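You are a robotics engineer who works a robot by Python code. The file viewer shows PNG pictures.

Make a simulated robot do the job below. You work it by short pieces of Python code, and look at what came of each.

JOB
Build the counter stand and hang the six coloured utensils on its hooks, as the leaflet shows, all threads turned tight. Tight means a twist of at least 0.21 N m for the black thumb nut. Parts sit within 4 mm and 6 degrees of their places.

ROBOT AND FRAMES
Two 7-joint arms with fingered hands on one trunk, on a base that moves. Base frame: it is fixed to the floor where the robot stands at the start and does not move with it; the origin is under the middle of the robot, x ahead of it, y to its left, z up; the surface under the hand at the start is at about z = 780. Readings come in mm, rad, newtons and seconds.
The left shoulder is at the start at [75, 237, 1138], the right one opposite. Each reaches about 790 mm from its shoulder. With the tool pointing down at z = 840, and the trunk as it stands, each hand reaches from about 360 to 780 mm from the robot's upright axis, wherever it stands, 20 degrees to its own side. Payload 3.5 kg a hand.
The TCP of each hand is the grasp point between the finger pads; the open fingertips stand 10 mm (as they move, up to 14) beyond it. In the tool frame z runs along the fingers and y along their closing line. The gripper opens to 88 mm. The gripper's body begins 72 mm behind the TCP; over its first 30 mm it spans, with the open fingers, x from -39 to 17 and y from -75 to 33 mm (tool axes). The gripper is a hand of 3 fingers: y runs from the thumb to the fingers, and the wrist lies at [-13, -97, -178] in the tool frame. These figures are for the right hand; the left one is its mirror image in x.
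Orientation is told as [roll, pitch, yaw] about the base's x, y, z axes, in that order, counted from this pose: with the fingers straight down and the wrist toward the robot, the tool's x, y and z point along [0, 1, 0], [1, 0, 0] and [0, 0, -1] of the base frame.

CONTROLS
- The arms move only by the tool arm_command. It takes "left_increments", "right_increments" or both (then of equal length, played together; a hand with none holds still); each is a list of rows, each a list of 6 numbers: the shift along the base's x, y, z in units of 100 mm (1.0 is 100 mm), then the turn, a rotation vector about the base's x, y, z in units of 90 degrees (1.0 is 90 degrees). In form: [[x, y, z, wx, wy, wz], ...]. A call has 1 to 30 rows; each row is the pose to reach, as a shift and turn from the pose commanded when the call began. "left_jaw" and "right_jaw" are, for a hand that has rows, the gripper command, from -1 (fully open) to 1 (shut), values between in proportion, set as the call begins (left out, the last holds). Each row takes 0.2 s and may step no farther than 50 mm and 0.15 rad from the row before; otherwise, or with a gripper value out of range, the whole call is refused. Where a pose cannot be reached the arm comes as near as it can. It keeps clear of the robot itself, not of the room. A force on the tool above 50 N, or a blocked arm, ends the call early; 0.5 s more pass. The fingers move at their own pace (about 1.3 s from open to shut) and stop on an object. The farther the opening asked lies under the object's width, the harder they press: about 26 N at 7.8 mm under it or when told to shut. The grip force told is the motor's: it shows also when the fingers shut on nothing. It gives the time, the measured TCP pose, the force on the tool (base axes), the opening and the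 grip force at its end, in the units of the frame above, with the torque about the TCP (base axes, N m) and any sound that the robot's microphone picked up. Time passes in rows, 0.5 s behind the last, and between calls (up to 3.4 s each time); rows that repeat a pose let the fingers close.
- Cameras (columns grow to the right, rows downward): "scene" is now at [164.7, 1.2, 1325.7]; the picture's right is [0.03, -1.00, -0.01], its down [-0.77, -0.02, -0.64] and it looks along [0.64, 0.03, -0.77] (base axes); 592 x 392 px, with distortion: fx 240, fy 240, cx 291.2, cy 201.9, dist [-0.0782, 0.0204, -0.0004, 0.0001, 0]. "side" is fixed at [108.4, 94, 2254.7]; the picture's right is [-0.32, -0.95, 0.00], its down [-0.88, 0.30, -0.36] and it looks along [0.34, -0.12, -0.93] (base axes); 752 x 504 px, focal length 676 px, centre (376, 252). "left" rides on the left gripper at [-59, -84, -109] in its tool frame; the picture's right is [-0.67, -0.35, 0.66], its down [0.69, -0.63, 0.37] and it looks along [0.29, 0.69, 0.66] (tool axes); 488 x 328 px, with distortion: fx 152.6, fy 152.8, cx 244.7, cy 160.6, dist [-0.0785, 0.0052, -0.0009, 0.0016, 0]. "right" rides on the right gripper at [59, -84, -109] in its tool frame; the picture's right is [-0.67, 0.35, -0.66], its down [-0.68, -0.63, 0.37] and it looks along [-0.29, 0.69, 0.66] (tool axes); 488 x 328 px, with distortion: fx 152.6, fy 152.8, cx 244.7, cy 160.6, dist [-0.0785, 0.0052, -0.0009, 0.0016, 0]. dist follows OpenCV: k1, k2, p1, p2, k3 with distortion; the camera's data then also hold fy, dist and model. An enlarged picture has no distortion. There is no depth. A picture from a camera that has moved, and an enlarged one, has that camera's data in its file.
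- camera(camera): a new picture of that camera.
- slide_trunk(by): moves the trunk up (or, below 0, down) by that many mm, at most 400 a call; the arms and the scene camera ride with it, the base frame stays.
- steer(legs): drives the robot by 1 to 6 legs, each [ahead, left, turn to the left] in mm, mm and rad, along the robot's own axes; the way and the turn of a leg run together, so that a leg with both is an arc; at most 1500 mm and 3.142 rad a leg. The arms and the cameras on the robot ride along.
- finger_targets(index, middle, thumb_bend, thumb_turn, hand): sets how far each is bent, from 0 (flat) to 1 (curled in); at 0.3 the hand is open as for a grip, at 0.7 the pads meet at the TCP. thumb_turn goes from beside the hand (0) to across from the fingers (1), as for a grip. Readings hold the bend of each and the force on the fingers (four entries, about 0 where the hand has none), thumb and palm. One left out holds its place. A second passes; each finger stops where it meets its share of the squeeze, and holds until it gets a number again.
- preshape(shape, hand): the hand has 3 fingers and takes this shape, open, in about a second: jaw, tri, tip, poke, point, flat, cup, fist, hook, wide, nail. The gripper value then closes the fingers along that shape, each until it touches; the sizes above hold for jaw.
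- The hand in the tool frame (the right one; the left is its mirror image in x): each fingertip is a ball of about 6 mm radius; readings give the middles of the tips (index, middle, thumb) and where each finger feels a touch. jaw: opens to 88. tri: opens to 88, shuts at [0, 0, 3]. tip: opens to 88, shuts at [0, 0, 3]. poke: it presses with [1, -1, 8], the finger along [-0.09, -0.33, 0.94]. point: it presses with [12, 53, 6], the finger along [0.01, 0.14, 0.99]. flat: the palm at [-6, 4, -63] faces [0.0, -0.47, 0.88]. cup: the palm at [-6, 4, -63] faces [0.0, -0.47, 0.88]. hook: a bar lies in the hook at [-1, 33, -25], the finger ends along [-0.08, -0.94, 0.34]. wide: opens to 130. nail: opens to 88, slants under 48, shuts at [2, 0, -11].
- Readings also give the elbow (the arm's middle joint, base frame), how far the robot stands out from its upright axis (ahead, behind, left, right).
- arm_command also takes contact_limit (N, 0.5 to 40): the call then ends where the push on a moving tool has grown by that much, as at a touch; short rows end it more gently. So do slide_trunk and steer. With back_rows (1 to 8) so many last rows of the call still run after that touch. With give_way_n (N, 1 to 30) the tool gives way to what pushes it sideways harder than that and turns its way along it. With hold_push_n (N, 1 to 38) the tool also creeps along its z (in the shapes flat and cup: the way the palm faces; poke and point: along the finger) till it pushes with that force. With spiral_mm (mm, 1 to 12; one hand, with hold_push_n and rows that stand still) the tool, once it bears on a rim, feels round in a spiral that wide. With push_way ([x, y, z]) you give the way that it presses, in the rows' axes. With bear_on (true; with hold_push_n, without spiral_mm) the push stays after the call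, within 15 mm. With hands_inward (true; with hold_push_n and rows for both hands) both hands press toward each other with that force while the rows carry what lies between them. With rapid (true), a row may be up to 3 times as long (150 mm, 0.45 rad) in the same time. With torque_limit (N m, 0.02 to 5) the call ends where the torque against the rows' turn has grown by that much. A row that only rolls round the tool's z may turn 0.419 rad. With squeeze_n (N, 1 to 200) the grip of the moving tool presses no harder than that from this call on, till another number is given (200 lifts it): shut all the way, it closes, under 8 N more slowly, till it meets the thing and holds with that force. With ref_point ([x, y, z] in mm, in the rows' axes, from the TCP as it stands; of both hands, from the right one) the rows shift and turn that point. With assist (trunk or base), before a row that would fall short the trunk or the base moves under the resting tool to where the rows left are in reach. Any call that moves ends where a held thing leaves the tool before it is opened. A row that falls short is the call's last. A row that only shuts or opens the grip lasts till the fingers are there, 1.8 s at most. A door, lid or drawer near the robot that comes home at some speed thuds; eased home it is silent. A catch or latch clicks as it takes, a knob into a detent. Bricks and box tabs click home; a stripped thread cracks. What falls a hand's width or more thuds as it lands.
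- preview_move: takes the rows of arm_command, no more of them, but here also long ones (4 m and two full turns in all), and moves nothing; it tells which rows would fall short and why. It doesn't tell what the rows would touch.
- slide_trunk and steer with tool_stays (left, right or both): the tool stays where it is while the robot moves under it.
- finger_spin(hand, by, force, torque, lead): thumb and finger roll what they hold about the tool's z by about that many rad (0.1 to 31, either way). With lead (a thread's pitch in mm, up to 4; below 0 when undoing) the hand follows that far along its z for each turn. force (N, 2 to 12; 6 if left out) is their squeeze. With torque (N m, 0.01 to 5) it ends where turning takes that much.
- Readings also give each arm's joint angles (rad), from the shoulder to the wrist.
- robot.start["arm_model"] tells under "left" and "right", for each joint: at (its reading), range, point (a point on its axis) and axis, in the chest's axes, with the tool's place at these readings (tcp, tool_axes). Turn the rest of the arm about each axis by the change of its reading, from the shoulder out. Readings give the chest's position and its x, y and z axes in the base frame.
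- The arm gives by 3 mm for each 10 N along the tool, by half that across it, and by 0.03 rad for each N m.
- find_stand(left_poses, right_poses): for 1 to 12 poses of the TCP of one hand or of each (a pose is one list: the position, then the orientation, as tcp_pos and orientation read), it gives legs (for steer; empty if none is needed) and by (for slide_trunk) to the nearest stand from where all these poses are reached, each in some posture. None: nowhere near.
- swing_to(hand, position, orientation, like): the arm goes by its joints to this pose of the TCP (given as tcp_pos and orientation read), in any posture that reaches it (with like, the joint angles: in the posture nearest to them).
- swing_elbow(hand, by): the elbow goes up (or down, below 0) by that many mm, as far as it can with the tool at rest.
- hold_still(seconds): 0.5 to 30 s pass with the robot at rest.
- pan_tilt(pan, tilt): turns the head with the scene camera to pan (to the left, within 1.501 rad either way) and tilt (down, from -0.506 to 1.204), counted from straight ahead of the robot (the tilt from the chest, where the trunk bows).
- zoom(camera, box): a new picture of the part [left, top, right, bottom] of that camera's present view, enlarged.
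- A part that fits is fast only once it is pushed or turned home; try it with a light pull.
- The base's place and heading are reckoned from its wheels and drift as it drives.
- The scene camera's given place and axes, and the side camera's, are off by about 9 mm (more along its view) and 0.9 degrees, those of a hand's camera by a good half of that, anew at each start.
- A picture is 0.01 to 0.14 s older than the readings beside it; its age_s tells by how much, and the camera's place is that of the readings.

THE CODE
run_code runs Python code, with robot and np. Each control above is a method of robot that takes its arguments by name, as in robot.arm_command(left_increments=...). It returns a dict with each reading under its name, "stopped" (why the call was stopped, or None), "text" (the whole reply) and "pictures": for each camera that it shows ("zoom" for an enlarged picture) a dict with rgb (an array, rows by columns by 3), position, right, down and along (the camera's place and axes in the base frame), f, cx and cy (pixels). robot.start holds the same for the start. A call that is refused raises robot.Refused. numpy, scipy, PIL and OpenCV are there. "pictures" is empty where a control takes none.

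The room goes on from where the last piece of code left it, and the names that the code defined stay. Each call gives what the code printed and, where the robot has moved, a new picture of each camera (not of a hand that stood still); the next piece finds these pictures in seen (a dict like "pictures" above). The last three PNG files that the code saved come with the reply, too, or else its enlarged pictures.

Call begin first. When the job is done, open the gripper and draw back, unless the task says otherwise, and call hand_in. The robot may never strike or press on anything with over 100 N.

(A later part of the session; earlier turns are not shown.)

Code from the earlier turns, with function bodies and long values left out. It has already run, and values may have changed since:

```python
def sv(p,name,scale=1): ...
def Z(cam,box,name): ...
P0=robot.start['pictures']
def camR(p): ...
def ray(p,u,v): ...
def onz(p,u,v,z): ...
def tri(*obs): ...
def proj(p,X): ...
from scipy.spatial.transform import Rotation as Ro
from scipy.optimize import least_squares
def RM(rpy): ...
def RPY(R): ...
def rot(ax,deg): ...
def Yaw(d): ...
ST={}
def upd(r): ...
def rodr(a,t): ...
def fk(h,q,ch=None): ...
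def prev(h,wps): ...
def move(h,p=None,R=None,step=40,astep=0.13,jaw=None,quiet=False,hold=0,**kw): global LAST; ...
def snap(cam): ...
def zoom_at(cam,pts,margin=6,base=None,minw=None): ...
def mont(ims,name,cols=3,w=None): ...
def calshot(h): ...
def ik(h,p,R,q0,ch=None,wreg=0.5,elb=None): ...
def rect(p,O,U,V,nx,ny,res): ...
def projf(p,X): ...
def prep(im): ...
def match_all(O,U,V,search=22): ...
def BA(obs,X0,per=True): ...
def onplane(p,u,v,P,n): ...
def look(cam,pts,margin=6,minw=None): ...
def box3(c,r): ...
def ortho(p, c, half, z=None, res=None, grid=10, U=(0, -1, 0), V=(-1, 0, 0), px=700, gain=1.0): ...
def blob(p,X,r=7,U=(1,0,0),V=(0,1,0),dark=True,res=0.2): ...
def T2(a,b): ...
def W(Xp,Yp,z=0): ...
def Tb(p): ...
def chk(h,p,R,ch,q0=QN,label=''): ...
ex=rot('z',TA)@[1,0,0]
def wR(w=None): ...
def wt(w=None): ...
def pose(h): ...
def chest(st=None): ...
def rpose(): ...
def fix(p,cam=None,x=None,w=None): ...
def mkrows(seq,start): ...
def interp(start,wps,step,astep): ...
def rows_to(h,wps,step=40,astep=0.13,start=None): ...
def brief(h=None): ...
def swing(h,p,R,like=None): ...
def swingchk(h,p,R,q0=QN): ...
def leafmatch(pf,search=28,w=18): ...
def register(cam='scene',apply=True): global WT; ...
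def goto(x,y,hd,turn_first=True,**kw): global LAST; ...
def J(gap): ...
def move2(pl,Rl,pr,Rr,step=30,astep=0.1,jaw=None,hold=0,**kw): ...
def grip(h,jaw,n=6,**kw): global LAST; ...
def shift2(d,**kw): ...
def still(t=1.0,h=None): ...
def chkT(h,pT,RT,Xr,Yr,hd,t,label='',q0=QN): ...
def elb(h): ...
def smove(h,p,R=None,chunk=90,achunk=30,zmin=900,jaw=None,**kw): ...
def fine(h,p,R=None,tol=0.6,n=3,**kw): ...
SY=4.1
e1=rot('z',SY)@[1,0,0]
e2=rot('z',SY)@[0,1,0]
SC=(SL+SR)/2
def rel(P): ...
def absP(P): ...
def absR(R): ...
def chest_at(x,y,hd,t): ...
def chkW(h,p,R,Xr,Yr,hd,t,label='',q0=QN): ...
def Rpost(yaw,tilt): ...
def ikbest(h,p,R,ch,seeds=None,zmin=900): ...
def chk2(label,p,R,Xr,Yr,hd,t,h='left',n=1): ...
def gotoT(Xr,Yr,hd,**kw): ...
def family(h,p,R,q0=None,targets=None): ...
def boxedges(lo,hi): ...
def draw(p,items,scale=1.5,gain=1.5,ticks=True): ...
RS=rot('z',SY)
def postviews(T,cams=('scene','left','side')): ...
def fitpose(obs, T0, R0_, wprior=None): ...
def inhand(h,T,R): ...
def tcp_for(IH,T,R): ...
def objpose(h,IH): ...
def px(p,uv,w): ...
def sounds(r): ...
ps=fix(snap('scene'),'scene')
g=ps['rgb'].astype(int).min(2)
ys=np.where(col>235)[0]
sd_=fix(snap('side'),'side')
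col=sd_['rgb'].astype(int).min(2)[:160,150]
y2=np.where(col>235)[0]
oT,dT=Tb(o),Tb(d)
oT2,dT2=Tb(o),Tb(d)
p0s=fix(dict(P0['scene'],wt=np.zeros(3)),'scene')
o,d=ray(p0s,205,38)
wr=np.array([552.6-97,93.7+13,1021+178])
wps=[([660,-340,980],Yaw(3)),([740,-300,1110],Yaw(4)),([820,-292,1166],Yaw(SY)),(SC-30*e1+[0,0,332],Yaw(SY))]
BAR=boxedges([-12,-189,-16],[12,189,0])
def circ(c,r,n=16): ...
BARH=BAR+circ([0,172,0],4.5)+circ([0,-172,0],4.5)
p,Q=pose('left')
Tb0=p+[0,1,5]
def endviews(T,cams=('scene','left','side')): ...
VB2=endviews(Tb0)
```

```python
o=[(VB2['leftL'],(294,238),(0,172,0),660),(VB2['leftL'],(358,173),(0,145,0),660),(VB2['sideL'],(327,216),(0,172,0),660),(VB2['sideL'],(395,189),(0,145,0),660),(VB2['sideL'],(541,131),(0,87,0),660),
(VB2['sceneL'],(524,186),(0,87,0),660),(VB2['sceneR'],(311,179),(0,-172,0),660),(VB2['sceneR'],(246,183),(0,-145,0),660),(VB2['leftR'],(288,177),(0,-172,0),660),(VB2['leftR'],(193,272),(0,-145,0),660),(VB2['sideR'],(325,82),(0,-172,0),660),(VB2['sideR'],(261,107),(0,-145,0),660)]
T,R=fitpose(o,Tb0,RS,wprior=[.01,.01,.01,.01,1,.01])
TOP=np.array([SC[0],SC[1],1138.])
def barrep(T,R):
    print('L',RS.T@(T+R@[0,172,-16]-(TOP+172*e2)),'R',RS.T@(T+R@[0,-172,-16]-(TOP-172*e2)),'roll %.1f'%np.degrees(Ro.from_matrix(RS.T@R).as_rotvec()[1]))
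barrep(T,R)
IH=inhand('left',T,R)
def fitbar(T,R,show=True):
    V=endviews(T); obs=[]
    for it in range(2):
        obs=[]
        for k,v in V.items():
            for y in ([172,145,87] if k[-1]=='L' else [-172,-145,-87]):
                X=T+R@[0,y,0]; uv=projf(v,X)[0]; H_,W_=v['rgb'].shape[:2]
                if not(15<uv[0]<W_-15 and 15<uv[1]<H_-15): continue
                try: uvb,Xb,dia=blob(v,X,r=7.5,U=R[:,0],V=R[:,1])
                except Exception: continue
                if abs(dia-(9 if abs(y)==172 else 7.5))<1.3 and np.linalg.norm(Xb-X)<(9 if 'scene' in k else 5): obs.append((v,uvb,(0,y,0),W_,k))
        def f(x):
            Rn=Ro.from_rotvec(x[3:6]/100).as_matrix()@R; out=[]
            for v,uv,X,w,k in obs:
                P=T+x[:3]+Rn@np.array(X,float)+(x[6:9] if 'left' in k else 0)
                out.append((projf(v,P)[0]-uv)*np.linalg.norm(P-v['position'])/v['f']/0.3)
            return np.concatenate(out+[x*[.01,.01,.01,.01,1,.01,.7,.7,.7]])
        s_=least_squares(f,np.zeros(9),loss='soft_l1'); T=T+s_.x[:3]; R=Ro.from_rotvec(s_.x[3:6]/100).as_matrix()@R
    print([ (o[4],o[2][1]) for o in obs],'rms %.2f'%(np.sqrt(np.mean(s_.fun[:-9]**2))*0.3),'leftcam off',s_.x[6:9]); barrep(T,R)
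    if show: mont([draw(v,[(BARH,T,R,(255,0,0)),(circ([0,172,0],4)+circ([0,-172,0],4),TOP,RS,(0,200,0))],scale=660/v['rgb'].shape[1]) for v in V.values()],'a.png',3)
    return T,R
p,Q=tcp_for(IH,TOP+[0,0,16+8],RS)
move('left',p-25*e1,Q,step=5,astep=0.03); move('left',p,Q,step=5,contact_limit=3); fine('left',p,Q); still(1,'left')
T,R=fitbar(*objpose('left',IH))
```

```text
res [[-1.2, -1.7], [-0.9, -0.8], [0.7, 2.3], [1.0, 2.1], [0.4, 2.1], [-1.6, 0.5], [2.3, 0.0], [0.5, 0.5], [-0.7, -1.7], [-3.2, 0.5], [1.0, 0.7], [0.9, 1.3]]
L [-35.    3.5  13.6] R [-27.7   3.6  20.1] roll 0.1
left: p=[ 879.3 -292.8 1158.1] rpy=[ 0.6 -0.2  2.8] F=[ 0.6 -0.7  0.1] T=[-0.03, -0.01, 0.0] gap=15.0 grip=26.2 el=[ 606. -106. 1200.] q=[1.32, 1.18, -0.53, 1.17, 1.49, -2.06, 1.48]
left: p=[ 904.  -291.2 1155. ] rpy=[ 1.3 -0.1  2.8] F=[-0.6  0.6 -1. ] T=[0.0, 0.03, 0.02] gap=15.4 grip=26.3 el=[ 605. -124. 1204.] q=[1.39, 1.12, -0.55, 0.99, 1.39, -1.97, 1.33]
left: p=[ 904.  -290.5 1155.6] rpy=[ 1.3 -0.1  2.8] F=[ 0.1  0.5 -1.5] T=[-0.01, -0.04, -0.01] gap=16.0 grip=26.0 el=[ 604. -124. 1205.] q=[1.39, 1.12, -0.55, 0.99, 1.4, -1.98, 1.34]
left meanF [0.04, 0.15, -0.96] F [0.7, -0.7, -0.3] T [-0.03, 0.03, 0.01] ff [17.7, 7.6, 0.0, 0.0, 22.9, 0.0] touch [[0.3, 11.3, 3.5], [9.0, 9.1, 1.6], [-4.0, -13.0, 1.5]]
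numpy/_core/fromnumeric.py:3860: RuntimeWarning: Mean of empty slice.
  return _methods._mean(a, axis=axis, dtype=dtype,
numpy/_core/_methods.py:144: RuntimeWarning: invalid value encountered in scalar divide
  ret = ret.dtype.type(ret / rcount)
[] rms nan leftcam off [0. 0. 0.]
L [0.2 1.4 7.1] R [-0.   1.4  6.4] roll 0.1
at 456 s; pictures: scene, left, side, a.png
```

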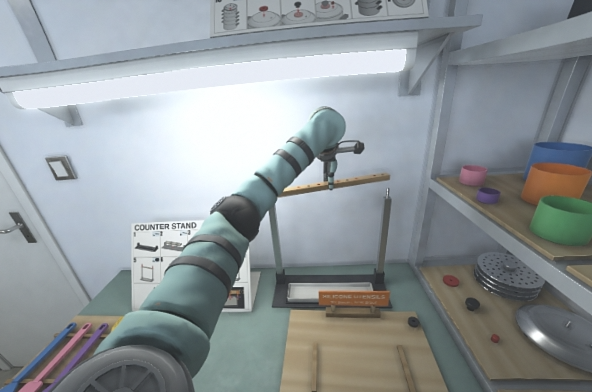

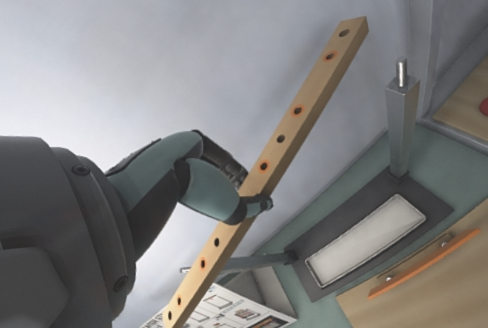

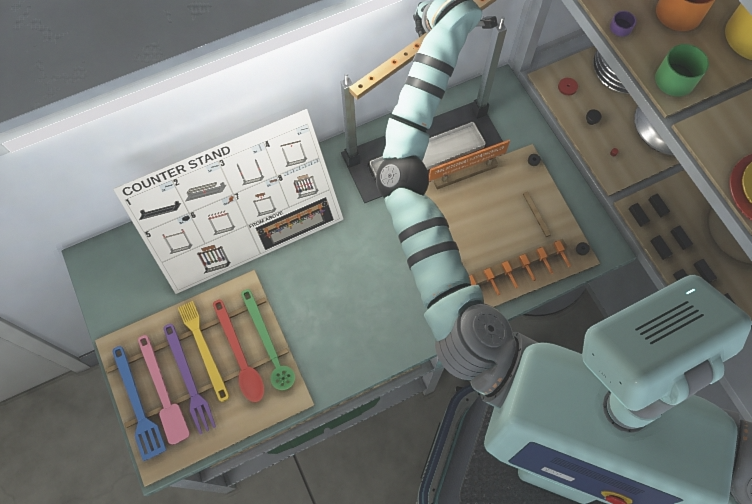

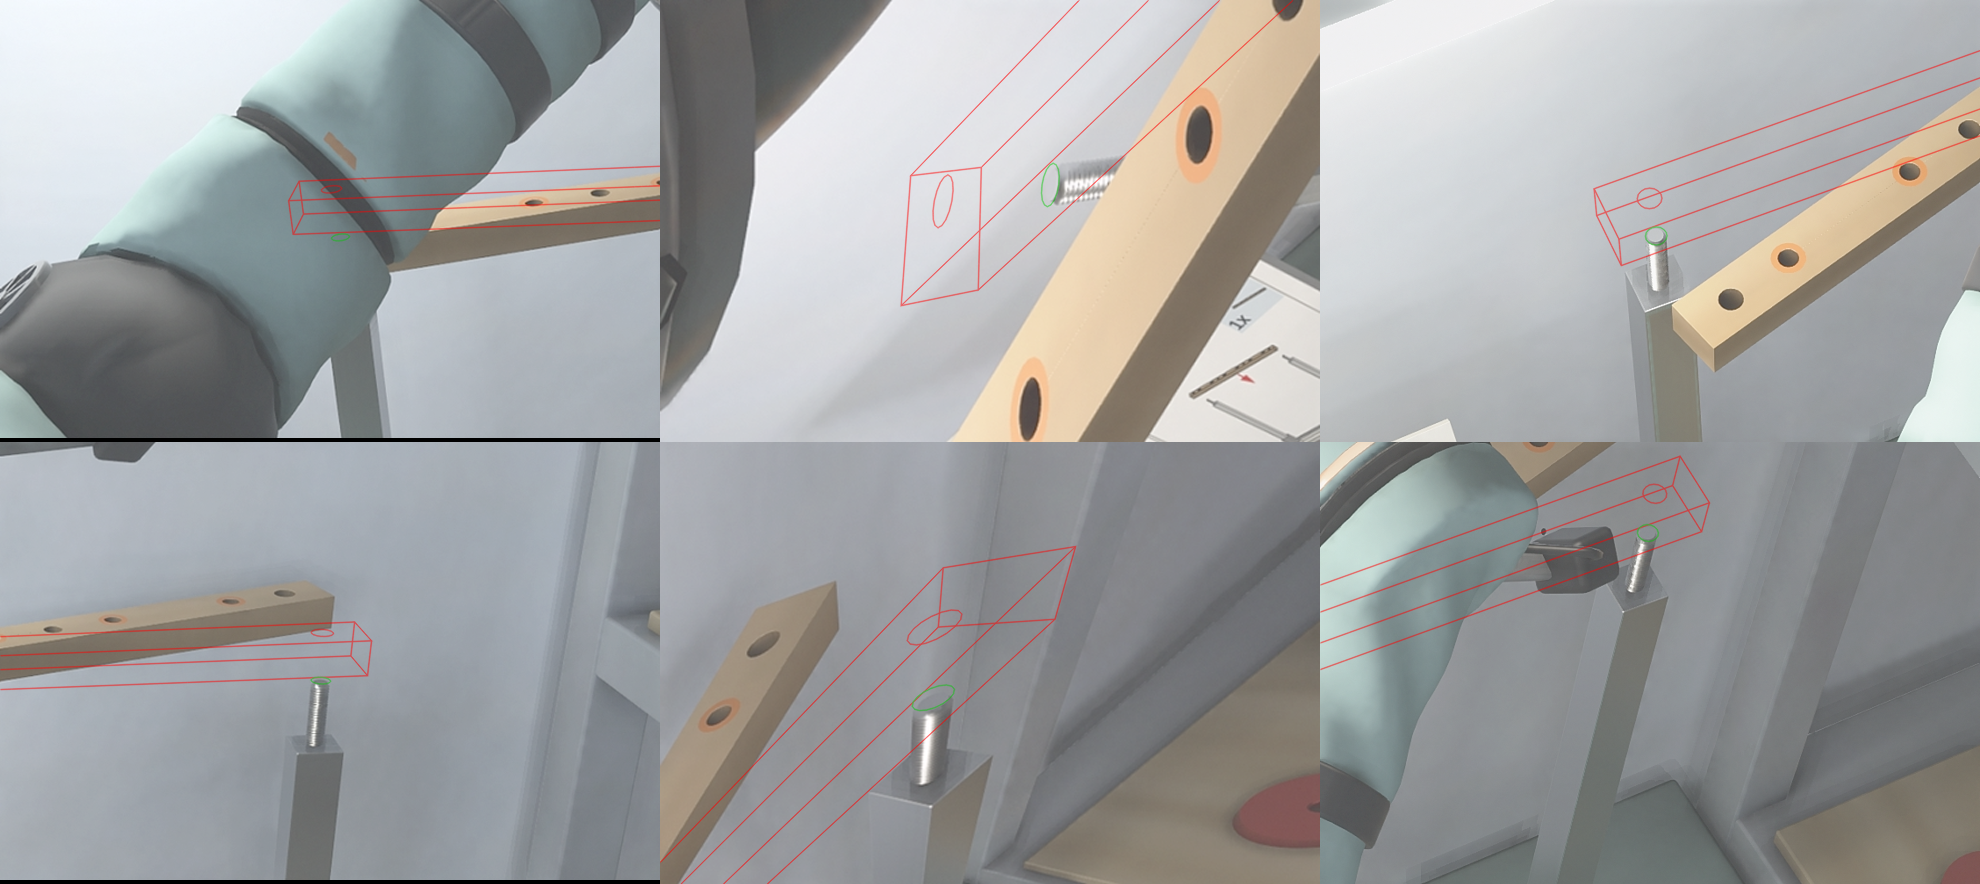

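```python
p,Q=pose('left')
move('left',p+[0,0,10],Q,step=5,quiet=True)
for pp,R in [(p-110*e1+[0,0,10],Q),([740,-310,1110],Yaw(0)),([655,-345,980],Yaw(-5)),([645,-366,860],Yaw(-9))]:
    r=smove('left',pp,R,step=20)
    if r['stopped']: break
upd(robot.pan_tilt(pan=0.7,tilt=0.65)); still(0.5,'left')
a=snap('left')
grip('left',1.0,6,squeeze_n=10); still(1,'left')
b=snap('left'); mont([a,b],'a.png',2,700)
```

```text
left: p=[ 794.5 -297.4 1167.4] rpy=[1.4 0.1 2.9] F=[-0.1  0.6 -0.9] T=[0.0, 0.0, -0.04] gap=15.1 grip=26.5 el=[ 596.  -63. 1212.] q=[1.27, 1.32, -0.56, 1.59, 1.84, -2.33, 1.93]
left: p=[ 739.  -309.7 1108.5] rpy=[-0.5 -0.1 -0.2] F=[-0.3 -0.2 -1.4] T=[0.02, -0.01, -0.01] gap=15.1 grip=26.1 el=[ 588.  -33. 1191.] q=[1.07, 1.38, -0.53, 1.89, 1.82, -2.23, 2.08]
left: p=[ 655.4 -343.   980.4] rpy=[ 0.3 -0.1 -5.2] F=[-0.5  0.2 -1.2] T=[0.04, -0.03, 0.01] gap=14.7 grip=26.1 el=[ 581.  -37. 1121.] q=[0.84, 1.23, -0.66, 2.18, 1.54, -2.17, 2.31]
left: p=[ 644.6 -365.4  861.3] rpy=[ 0.2 -0.2 -8.8] F=[ 0.6 -0.3 -1. ] T=[-0.01, -0.04, 0.02] gap=14.7 grip=26.1 el=[ 561.  -53. 1050.] q=[0.66, 1.04, -0.79, 2.06, 1.07, -1.91, 2.16]
left meanF [0.19, -0.03, -1.18] F [0.4, -0.8, -0.8] T [-0.03, -0.04, 0.02] ff [17.2, 7.0, 0.0, 0.0, 24.2, 0.0] touch [[-4.4, 11.0, 3.0], [10.2, 11.1, 2.8], [-0.4, -13.8, 2.4]]
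left: p=[ 645.5 -365.9  861.3] rpy=[ 0.1 -0.2 -8.8] F=[-0.8  0.1 -1.3] T=[-0.02, -0.02, 0.01] gap=18.4 grip=10.4 el=[ 561.  -53. 1050.] q=[0.66, 1.03, -0.79, 2.05, 1.07, -1.91, 2.15]
   tips [[-4.5, 13.7, 3.4], [10.5, 13.3, 3.0], [-0.1, -18.2, 1.8]] ff [7.0, 2.8, 0.0, 0.1, 10.0, 0.0] [('left_touch', [[-4.8, 10.6, 3.0], [8.6, 10.0, 3.0], [-0.4, -13.8, 3.9]])]
left meanF [-0.02, -0.07, -0.94] F [0.8, -0.3, -0.7] T [-0.02, 0.0, 0.01] ff [6.7, 2.7, 0.0, 0.0, 9.4, 0.0] touch [[-5.2, 10.1, 3.2], [9.9, 10.2, 2.9], [0.7, -13.9, 3.2]]
at 470 s; pictures: scene, left, side, a.png
```

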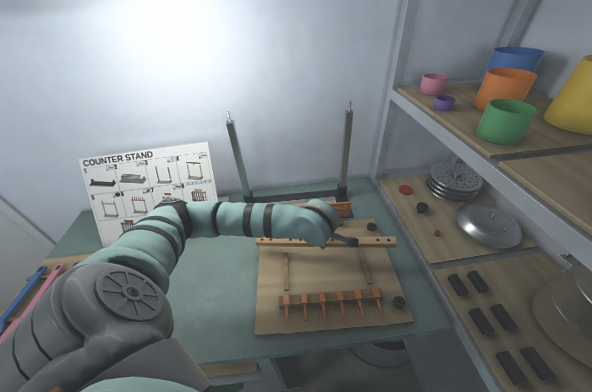

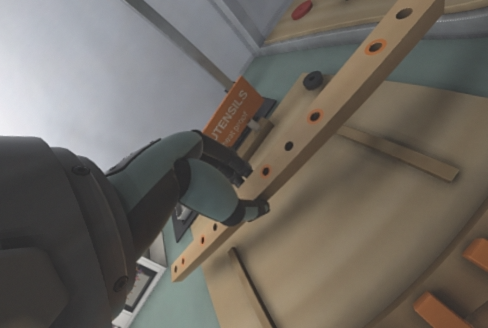

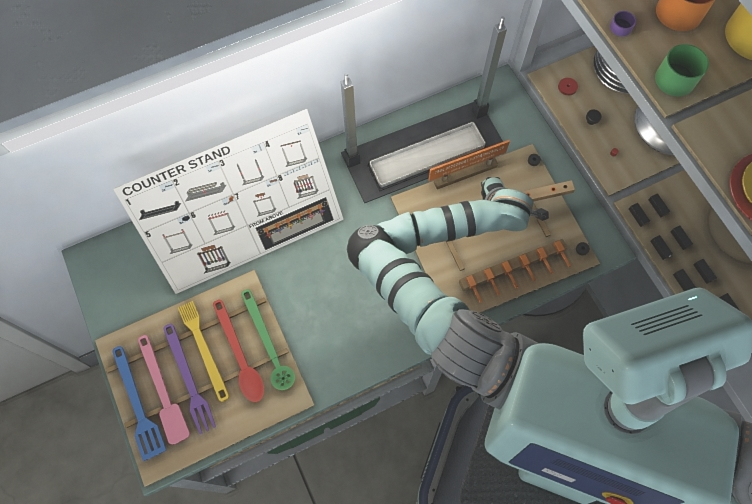

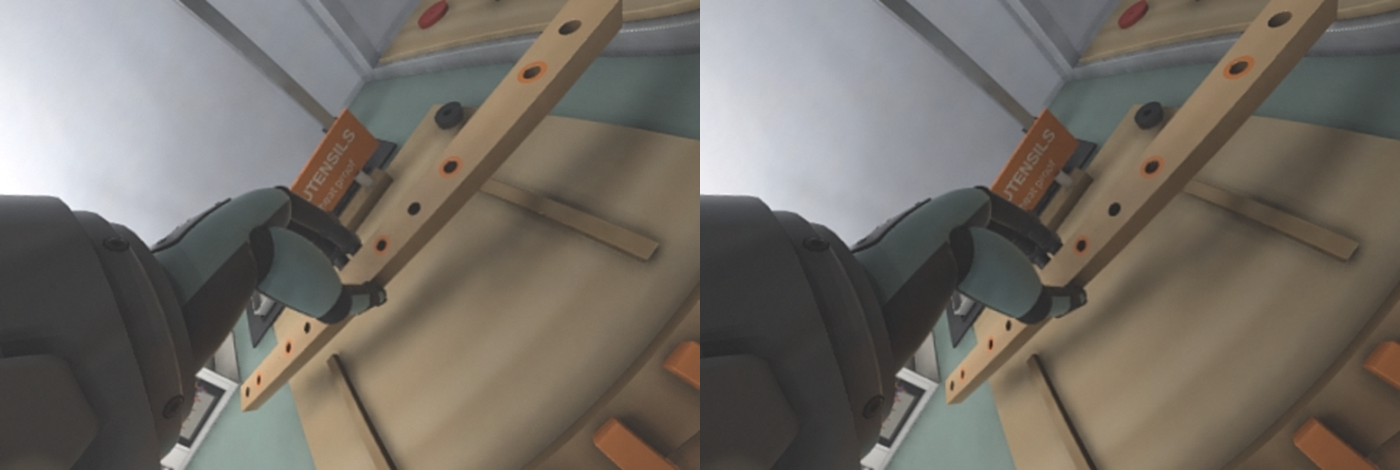

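```python
def barhand(IH0,show=False):
    T,R=objpose('left',IH0)
    V=[look('left',[T+R@[x,y,0] for x in(-15,15) for y in ys],4) for ys in((-20,-190),(70,190))]
    for it in range(3):
        obs=[]
        for v,ys in zip(V,([-29,-58,-87,-145,-172],[87,145,172])):
            for y in ys:
                X=T+R@[0,y,0]
                try: uvb,Xb,dia=blob(v,X,r=9 if it==0 else 7,U=R[:,0],V=R[:,1])
                except Exception: continue
                if abs(dia-(9 if abs(y)==172 else 7.7))<1.8: obs.append((v,uvb,np.array([0,y,0.])))
        def f(x):
            Rn=Ro.from_rotvec(x[3:6]/100).as_matrix()@R
            return np.concatenate([(projf(v,T+x[:3]+Rn@X)[0]-uv)*np.linalg.norm(T+R@X-v['position'])/v['f']/0.2 for v,uv,X in obs]+[x[:3]*0.05,(R.T@x[3:])*[.01,3,.01]])
        s_=least_squares(f,np.zeros(6),loss='soft_l1'); T=T+s_.x[:3]; R=Ro.from_rotvec(s_.x[3:]/100).as_matrix()@R
    IHn=inhand('left',T,R); d=IHn[1][:,1]
    print('n',len(obs),'rms %.2f'%(np.sqrt(np.mean(s_.fun[:-6]**2))*.2),'centre(tool)',IHn[0],'yaw %.2f tilt %.2f'%(np.degrees(d[1]),np.degrees(d[2])),'t',ST['time_s'])
    if show: mont([draw(v,[(BARH,T,R,(255,0,0))]) for v in V],'a.png',2)
    return IHn
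pl=fix(snap('left'),'left')
o=[(pl,(1278-700,23),(0,-172,0),700),(pl,(1238-700,68),(0,-145,0),700),(pl,(1152-700,166),(0,-87,0),700),(pl,(1114-700,209),(0,-58,0),700),(pl,(1081-700,245),(0,-29,0),700),(pl,(991-700,344),(0,87,0),700),(pl,(963-700,374),(0,145,0),700),(pl,(952-700,386),(0,172,0),700)]
T,R=objpose('left',IH); T,R=fitpose(o,T,R,wprior=[.05,.05,.05,.01,1,.01]); IH=inhand('left',T,R)
IH=barhand(IH,True)
for i in range(2):
    upd(robot.hold_still(seconds=5)); IH=barhand(IH)
```

```text
res [[-0.1, -1.7], [-0.6, 1.0], [0.0, 0.9], [0.6, -0.2], [0.9, 0.0], [-0.0, -0.2], [-0.6, 0.2], [-0.3, -0.5]]
n 8 rms 0.15 centre(tool) [ 3.8 -3.9 -4.5] yaw -0.23 tilt 6.78 t 470.2
n 8 rms 0.15 centre(tool) [ 3.4 -4.1 -4.7] yaw -1.14 tilt 5.41 t 475.2
n 8 rms 0.17 centre(tool) [ 3.4 -4.1 -4.7] yaw -1.16 tilt 5.40 t 480.2
at 480 s; pictures: scene, side, a.png
```

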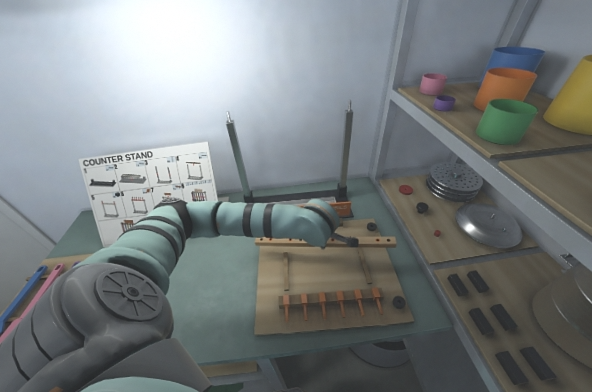

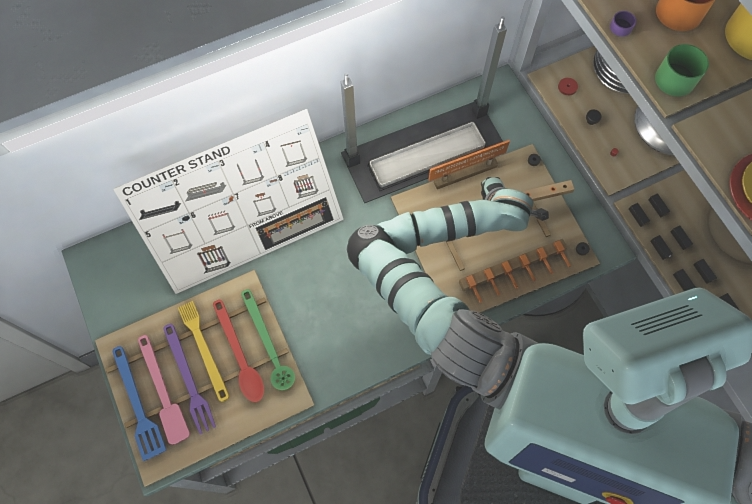

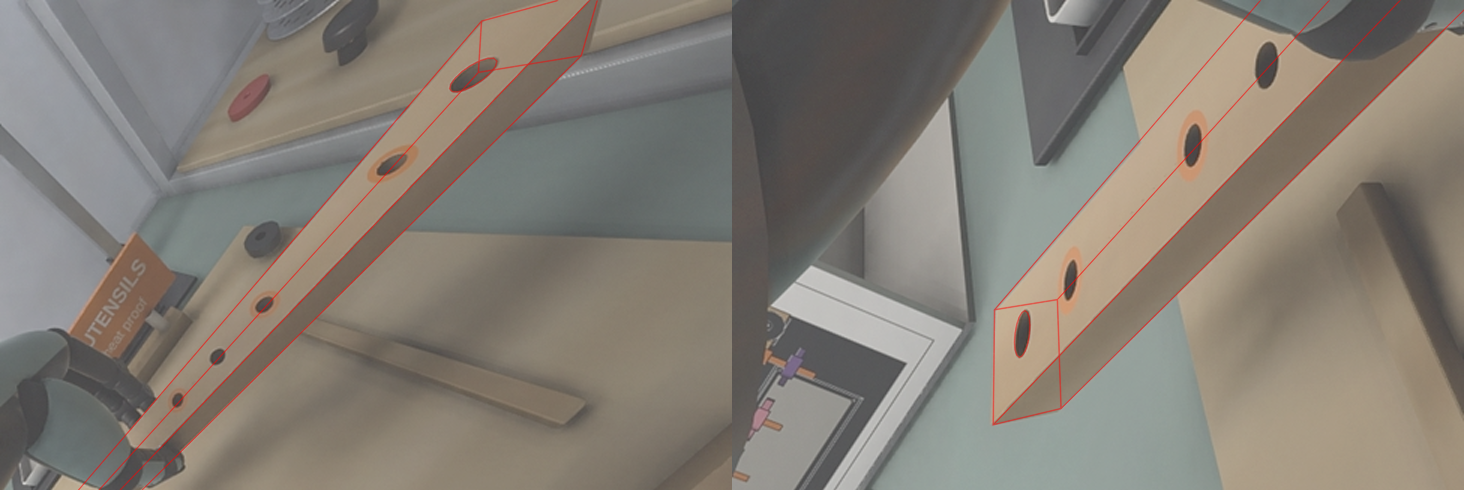

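```python
smove('left',[620,-366,850],Yaw(2.86),step=10,astep=0.04)
r=move('left',[620,-366,804],Yaw(2.86),step=3,contact_limit=3)
still(1,'left')
grip('left',J(40),4)
p,Q=pose('left'); move('left',p+[0,0,12],Q,step=6)
upd(robot.hold_still(seconds=1))
IHg=inhand('left',np.array([p[0]-3,p[1]+3.4,811.6]),rot('z',2))
IHg=barhand(IHg,True); T,R=objpose('left',IHg); print(T,np.degrees(Ro.from_matrix(R).as_rotvec()))
```

```text
left: p=[ 619.9 -366.6  850.4] rpy=[-0.1  0.   2.4] F=[-0.4  0.4 -0.3] T=[-0.05, -0.03, -0.01] gap=18.7 grip=10.2 el=[ 551.  -73. 1024.] q=[0.65, 0.93, -0.81, 2.06, 1.16, -2.21, 2.5]
left: p=[ 619.8 -365.2  807. ] rpy=[-0.1  0.   2.9] F=[-0.8 -0.7 -0.5] T=[-0.01, -0.03, 0.0] gap=18.2 grip=10.2 el=[ 540.  -72. 1010.] q=[0.61, 0.89, -0.87, 1.97, 1.0, -2.07, 2.44]
STOPPED: stopped in row 16 (left hand): the force on the tool changed by as much as was asked; the commanded pose now lies on the row's line, as far along as the tool got
left meanF [-0.09, -0.06, -0.26] F [0.3, 0.6, -0.7] T [0.01, 0.0, 0.0] ff [6.6, 3.2, 0.0, 0.0, 9.9, 0.1] touch [[-4.5, 11.4, 2.4], [8.9, 10.1, 2.7], [-0.2, -12.7, 2.6]]
left: p=[ 620.9 -366.6  806.9] rpy=[-0.1  0.   2.9] F=[-0.6  0.3  0.5] T=[-0.03, -0.01, 0.0] gap=38.3 grip=0.1 el=[ 544.  -71. 1009.] q=[0.61, 0.89, -0.87, 1.97, 1.0, -2.07, 2.44]
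   tips [[-5.6, 25.7, 2.9], [9.3, 25.4, 2.8], [0.4, -27.0, 3.1]] ff [0.0, 0.1, 0.1, 0.0, 0.0, 0.0] []
left: p=[ 620.7 -363.   819.3] rpy=[-0.2  0.   2.9] F=[ 0.5 -0.1  0.3] T=[-0.01, -0.04, 0.01] gap=38.5 grip=0.1 el=[ 548.  -71. 1008.] q=[0.62, 0.9, -0.85, 2.0, 1.04, -2.11, 2.45]
n 8 rms 0.13 centre(tool) [ 1.7 -5.2  7.4] yaw -0.57 tilt -0.24 t 490.4
[ 615.4 -361.7  811.7] [0.2 0.  3.4]
at 490 s; pictures: scene, left, side, a.png
```

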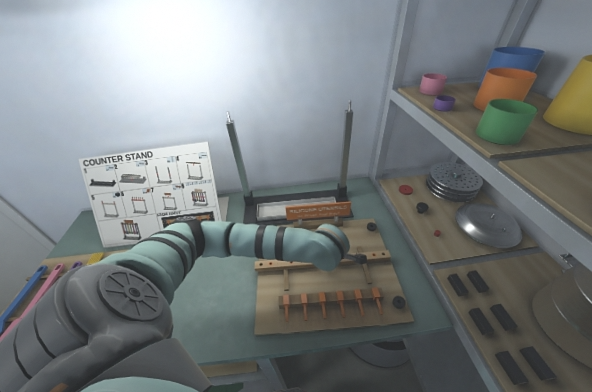

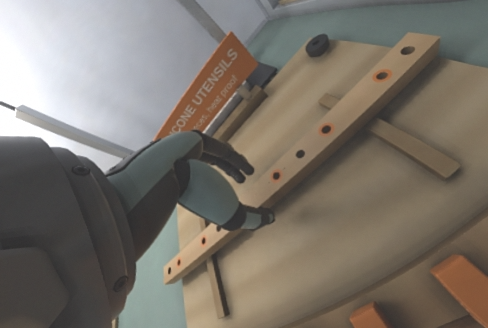

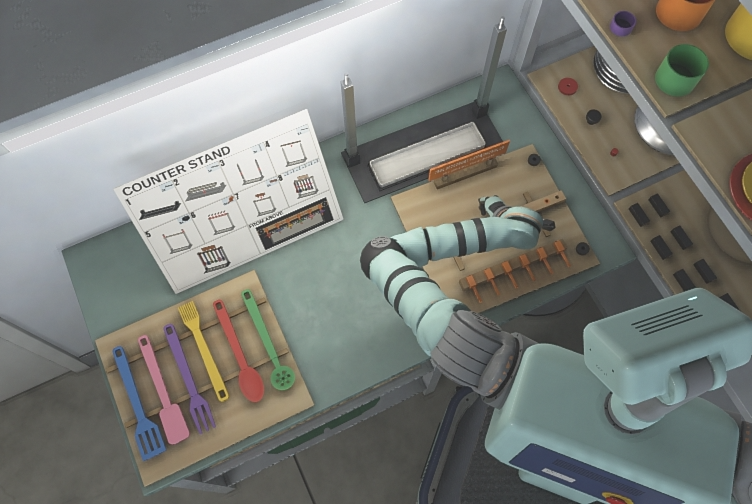

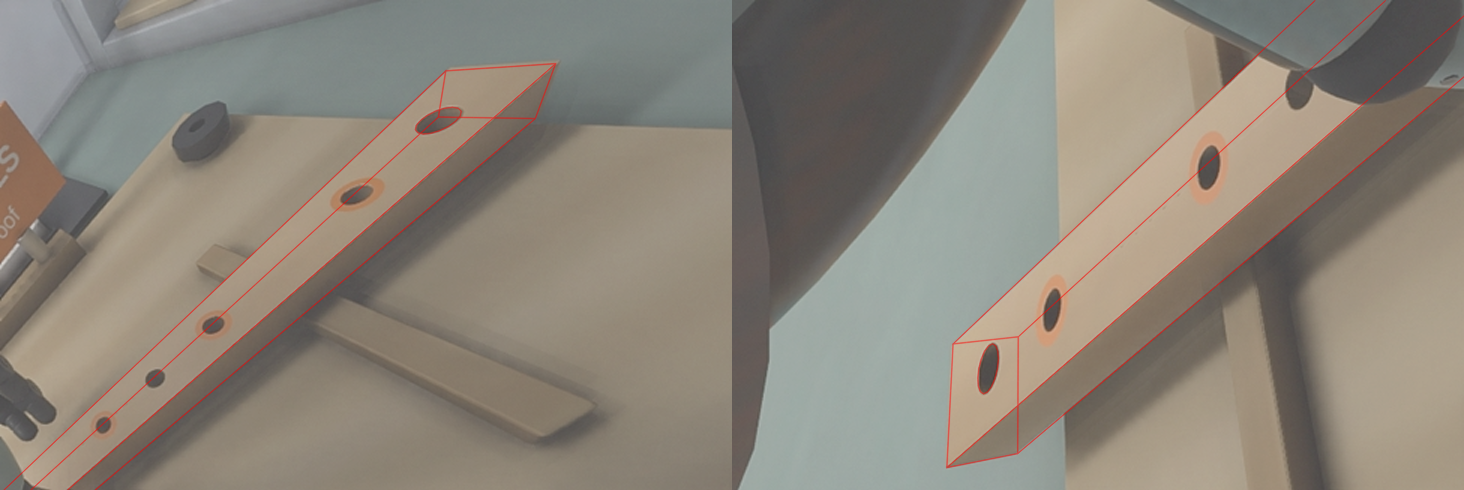

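```python
fine('left',[617,-361.7,819],Yaw(3.4),tol=0.8)
r=move('left',[617,-361.7,806],Yaw(3.4),step=5,contact_limit=4); fine('left',[617,-361.7,806],Yaw(3.4),tol=0.8)
grip('left',1.0,7,squeeze_n=18)
p,Q=pose('left'); IH=inhand('left',T,R)
move('left',p+[0,0,50],Q,step=5); upd(robot.hold_still(seconds=3)); IH=barhand(IH)
for pp,R in [([660,-340,980],Yaw(3)),([740,-300,1110],Yaw(4)),([820,-292,1166],Yaw(SY)),(SC-45*e1+[0,0,332],Yaw(SY))]:
    r=smove('left',pp,R,step=12,chunk=300)
    if r['stopped']: break
upd(robot.pan_tilt(pan=0.85,tilt=0.35)); IH=barhand(IH); upd(robot.hold_still(seconds=3)); IH=barhand(IH); upd(robot.hold_still(seconds=3)); IH=barhand(IH,True)
```

```text
left: p=[ 617.4 -363.5  818.8] rpy=[-0.1  0.1  3.9] F=[-0.6  0.4  0.2] T=[-0.03, 0.0, 0.01] gap=38.5 grip=0.0 el=[ 544.  -67. 1009.] q=[0.61, 0.89, -0.84, 2.01, 1.06, -2.14, 2.48]
left: p=[ 619.4 -359.3  805.8] rpy=[0.1 0.1 3.4] F=[0.2 0.5 0.8] T=[0.01, -0.01, -0.01] gap=38.5 grip=0.1 el=[ 539.  -69. 1008.] q=[0.59, 0.89, -0.86, 1.98, 1.0, -2.08, 2.45]
left: p=[ 618.  -361.1  806.9] rpy=[0.1 0.1 3.4] F=[0.5 0.1 0.1] T=[0.05, 0.02, 0.0] gap=38.5 grip=0.1 el=[ 543.  -69. 1004.] q=[0.6, 0.89, -0.85, 1.99, 1.01, -2.09, 2.45]
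left: p=[ 618.  -361.1  806.5] rpy=[0.1 0.1 3.4] F=[ 0.5  1.6 -0.2] T=[0.0, 0.0, 0.0] gap=18.3 grip=17.9 el=[ 543.  -69. 1004.] q=[0.6, 0.89, -0.85, 1.98, 1.01, -2.09, 2.45]
   tips [[-4.8, 16.3, 2.4], [10.2, 16.4, 2.9], [-0.2, -15.2, 1.9]] ff [11.5, 6.5, 0.2, 0.0, 18.0, 0.0] [('left_touch', [[-3.9, 13.4, 2.1], [10.5, 12.7, 3.2], [0.7, -11.1, 1.1]])]
left: p=[ 619.3 -361.8  857.6] rpy=[0.1 0.1 3.4] F=[ 0.1 -0.4 -0.1] T=[0.04, -0.03, 0.0] gap=18.3 grip=17.9 el=[ 553.  -67. 1028.] q=[0.64, 0.93, -0.79, 2.08, 1.2, -2.26, 2.53]
n 8 rms 0.15 centre(tool) [ 0.8 -1.7 -5.1] yaw 0.80 tilt -0.85 t 502.7
left: p=[ 659.5 -340.3  979.2] rpy=[0.2 0.2 2.9] F=[-0.3  0.2 -0.5] T=[-0.01, 0.0, -0.02] gap=18.2 grip=18.1 el=[ 581.  -51. 1105.] q=[0.82, 1.15, -0.61, 2.15, 1.64, -2.38, 2.52]
left: p=[ 740.8 -297.2 1111.4] rpy=[-0.3 -0.2  3.8] F=[-0.2  0.4 -1. ] T=[0.01, -0.03, 0.0] gap=18.0 grip=17.8 el=[ 587.  -35. 1171.] q=[0.98, 1.31, -0.39, 1.89, 1.86, -2.41, 2.2]
left: p=[ 818.7 -294.1 1165.3] rpy=[0.3 0.3 4.4] F=[ 0.2  0.2 -0.8] T=[0.01, 0.02, 0.01] gap=18.0 grip=18.7 el=[ 602.  -87. 1179.] q=[1.17, 1.18, -0.34, 1.48, 1.7, -2.43, 1.86]
left: p=[ 856.  -291.3 1162. ] rpy=[-0.1 -0.3  4. ] F=[ 0.6  0.7 -1. ] T=[-0.03, 0.03, -0.03] gap=18.0 grip=17.9 el=[ 603. -105. 1177.] q=[1.21, 1.11, -0.31, 1.3, 1.5, -2.27, 1.62]
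n 8 rms 0.23 centre(tool) [-0.5  0.2 -5.3] yaw 0.16 tilt -0.28 t 513.1
n 8 rms 0.23 centre(tool) [-0.5  0.3 -5.4] yaw 0.16 tilt -0.26 t 516.1
n 8 rms 0.21 centre(tool) [-1.6  0.4 -5.1] yaw -0.24 tilt -1.14 t 519.1
at 519 s; pictures: scene, left, side, a.png
```

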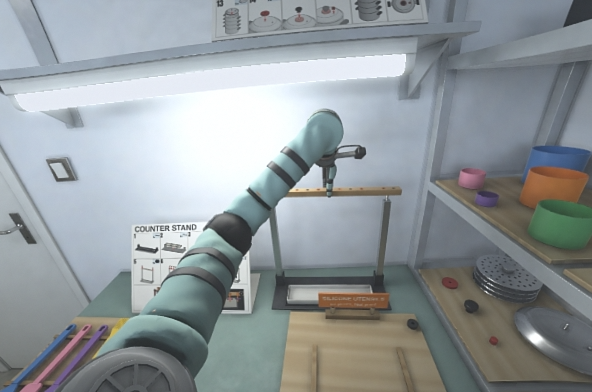

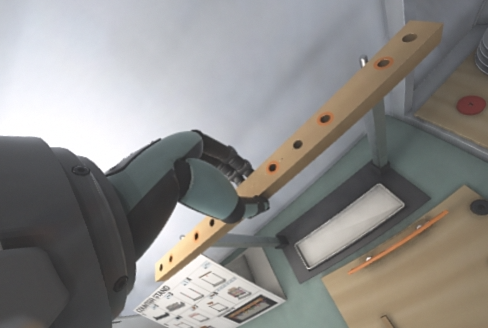

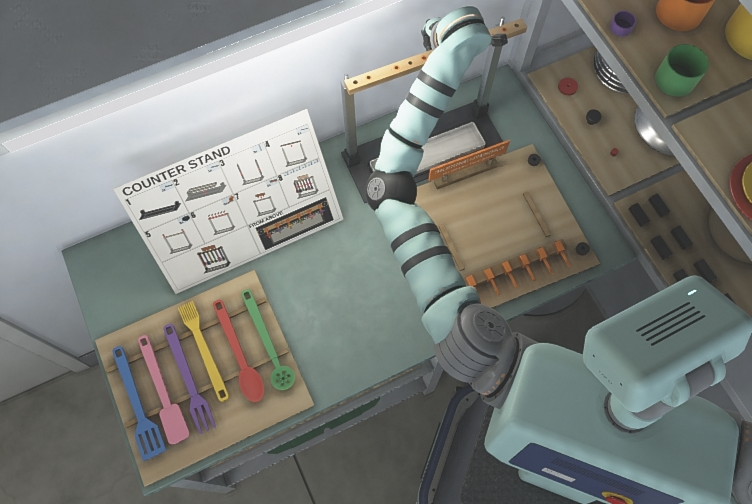

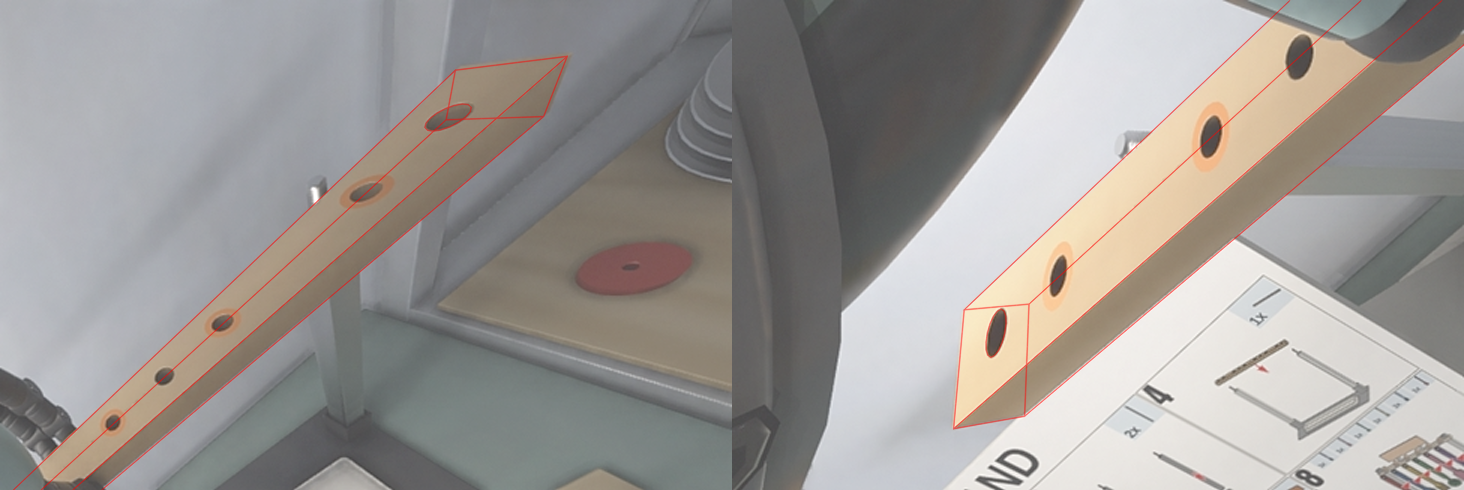

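```python
def barstep(Tt,Rt,show=False,wait=0.6,**kw):
    global IH
    p,Q=tcp_for(IH,Tt,Rt); r=move('left',p,Q,step=4,astep=0.02,quiet=True,hold=int(wait/0.2),**kw)
    IH=barhand(IH); T,R=fitbar(*objpose('left',IH),show=show); IH=inhand('left',T,R); return T,R
T,R=fitbar(*objpose('left',IH),show=False); IH=inhand('left',T,R)
T,R=barstep(TOP+[0,0,16+14]-20*e1,RS)
T,R=barstep(TOP+[0,0,16+14],RS)
Rtl=rot(e1,1.0)@RS   # right end lower
T,R=barstep(TOP+[0,0,16+9],Rtl,show=True)
```

```text
[('sceneL', 87), ('leftL', 172), ('leftL', 145), ('sideL', 172), ('sideL', 145), ('sideL', 87), ('sceneR', -172), ('sceneR', -145), ('sceneR', -87), ('leftR', -172), ('leftR', -145), ('sideR', -172), ('sideR', -145)] rms 0.22 leftcam off [ 0.1 -0.4 -0.1]
L [-46.   -0.8  16.7] R [-45.6  -0.7   9.9] roll -0.5
n 8 rms 0.18 centre(tool) [-3.  -1.1 -4.3] yaw -0.30 tilt -1.09 t 521.4
[('sceneL', 87), ('leftL', 172), ('leftL', 145), ('sideL', 172), ('sideL', 145), ('sideL', 87), ('sceneR', -172), ('sceneR', -145), ('sceneR', -87), ('leftR', -172), ('leftR', -145), ('sideR', -172), ('sideR', -145)] rms 0.18 leftcam off [-0.7 -1.4 -0.9]
L [-19.6  -0.5  13.5] R [-19.2  -0.5  14.7] roll -0.1
n 8 rms 0.16 centre(tool) [-2.8 -2.4 -2.7] yaw -0.23 tilt -1.20 t 522.8
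[('sceneL', 87), ('leftL', 172), ('leftL', 145), ('sideL', 172), ('sideL', 145), ('sideL', 87), ('sceneR', -172), ('sceneR', -145), ('sceneR', -87), ('leftR', -172), ('leftR', -145), ('sideR', -172), ('sideR', -145)] rms 0.18 leftcam off [-1.6 -0.  -1.2]
L [-1.1 -1.  14.5] R [-0.8 -1.  14.3] roll 0.2
n 8 rms 0.16 centre(tool) [ 1.1 -1.4 -4.6] yaw -1.56 tilt -1.56 t 523.7
[('leftL', 172), ('leftL', 145), ('sideL', 172), ('sideL', 145), ('sideL', 87), ('sceneR', -172), ('sceneR', -145), ('sceneR', -87), ('leftR', -172), ('leftR', -145), ('sideR', -172), ('sideR', -145)] rms 0.13 leftcam off [ 0.2  0.8 -0.9]
L [-4.8  2.7 14.1] R [3.6 2.9 5.1] roll -0.2
at 524 s; pictures: scene, left, side, a.png
```

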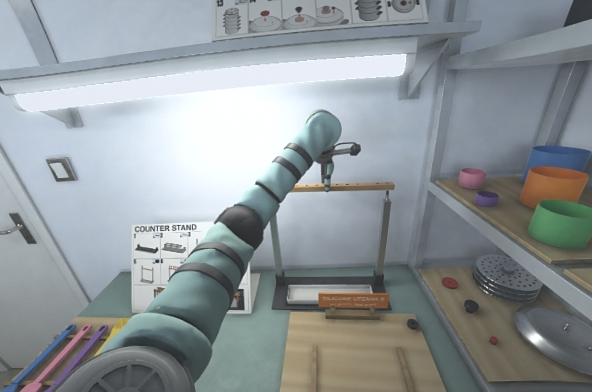

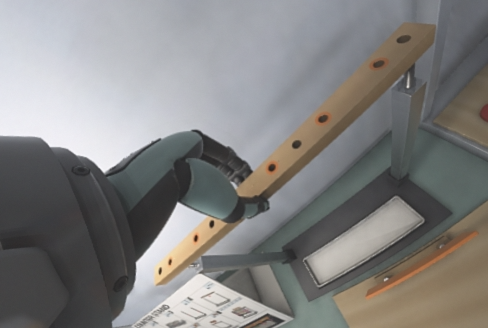

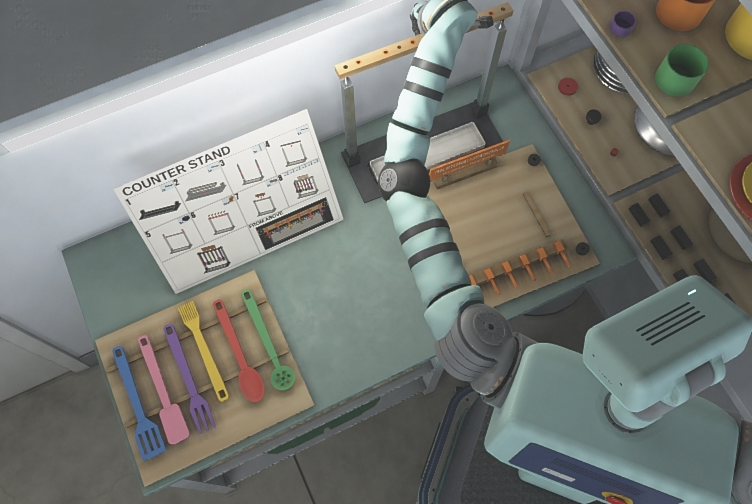

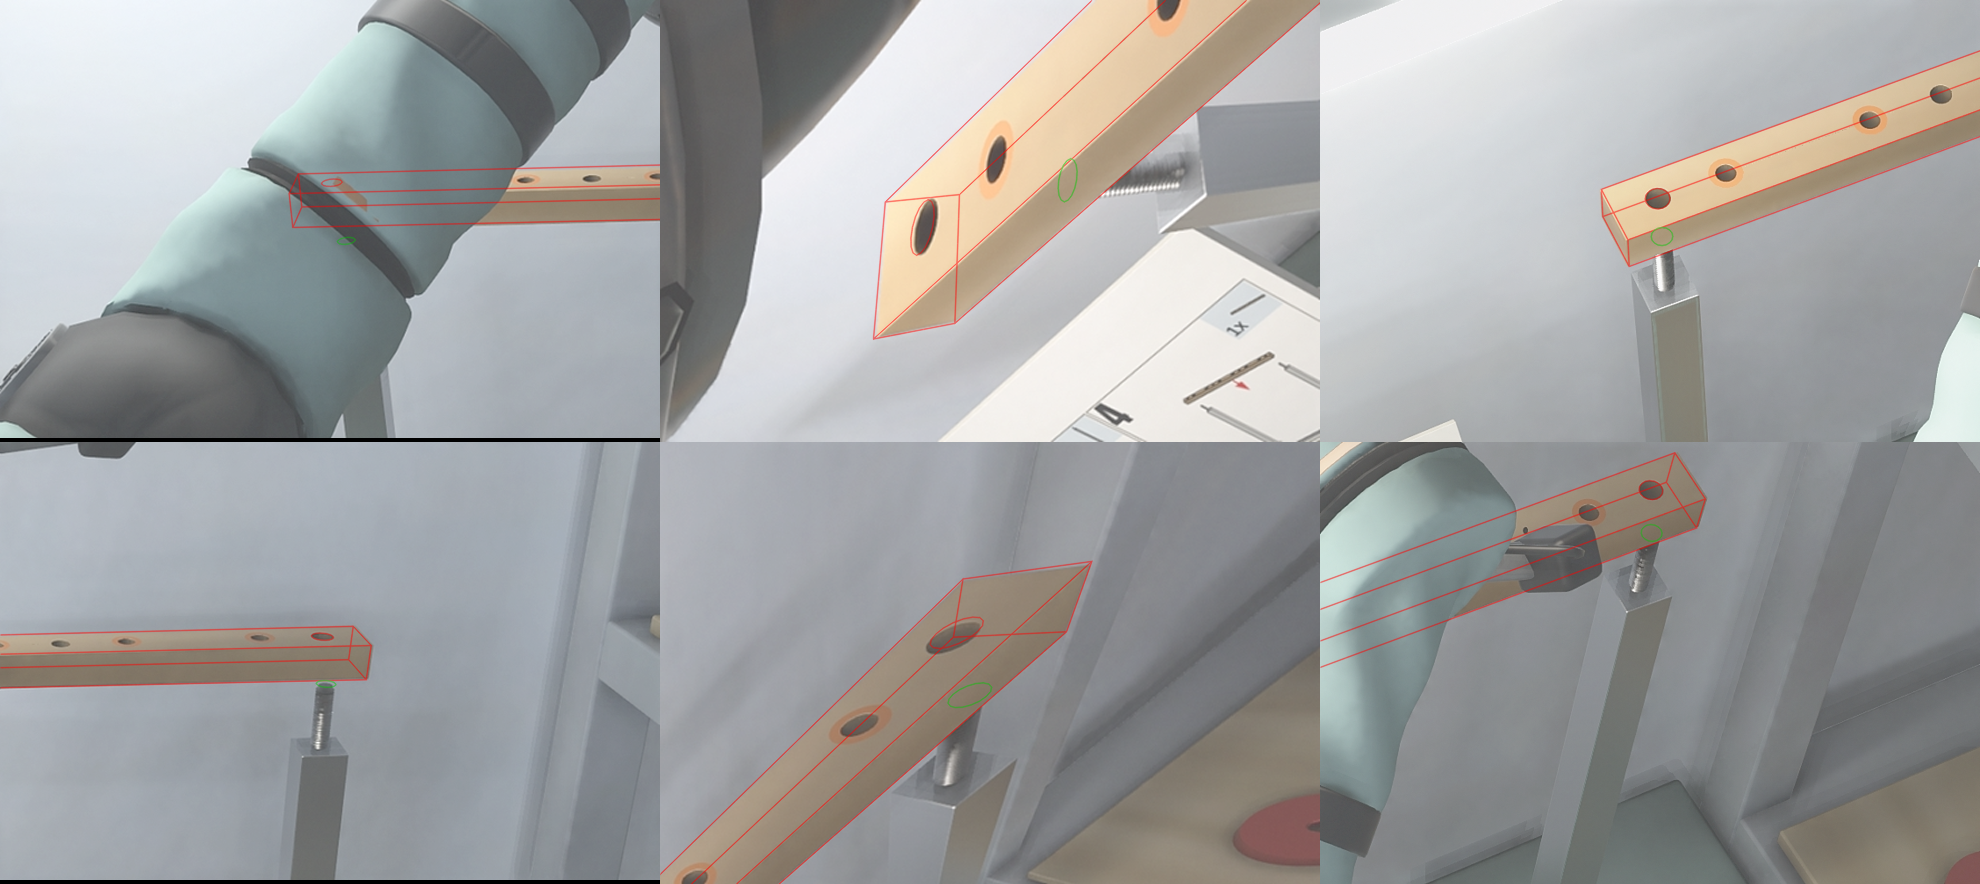

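```python
import io,contextlib
def quiet(fn,*a,**k):
    with contextlib.redirect_stdout(io.StringIO()): return fn(*a,**k)
def ends(T,R): return RS.T@(T+R@[0,172,-16]-(TOP+172*e2)),RS.T@(T+R@[0,-172,-16]-(TOP-172*e2))
def barmeas(show=False):
    global IH
    IH=quiet(barhand,IH); T,R=quiet(fitbar,*objpose('left',IH),show=show); IH=inhand('left',T,R); L_,R_=ends(T,R)
    print('t',ST['time_s'],'L',L_,'R',R_,'F',ST['left_wrist_force']); return L_,R_
def barto(zL,zR,hold=2,step=3,**kw):
    Rt=rot(e1,np.degrees((zL-zR)/344) or 1e-6)@RS; p,Q=tcp_for(IH,TOP+[0,0,16+(zL+zR)/2],Rt)
    return move('left',p,Q,step=step,astep=0.02,quiet=True,hold=hold,**kw)
L_,R_=barmeas()
for i in range(10):
    if np.hypot(*R_[:2])<0.9 and R_[2]<4.5 and abs(L_[0])<3: break
    barto(8,2.5); L_,R_=barmeas()
if np.hypot(*R_[:2])<0.9:
    p,Q=pose('left'); move('left',p+[0,0,-6.5],Q,step=2.2,quiet=True); L_,R_=barmeas(True)
```

```text
t 523.7 L [-4.8  2.7 14.1] R [3.6 2.9 5.1] F [0.5, 0.0, -0.8]
t 524.6 L [ 0.9 -0.8  7.4] R [-0.2 -0.8  3.3] F [0.2, 0.3, -0.8]
t 525.6 L [ 9.7 -0.3  0.2] R [-7.5  0.2 -0.9] F [0.7, 1.4, 0.8]
at 526 s; pictures: scene, left, side, a.png
```

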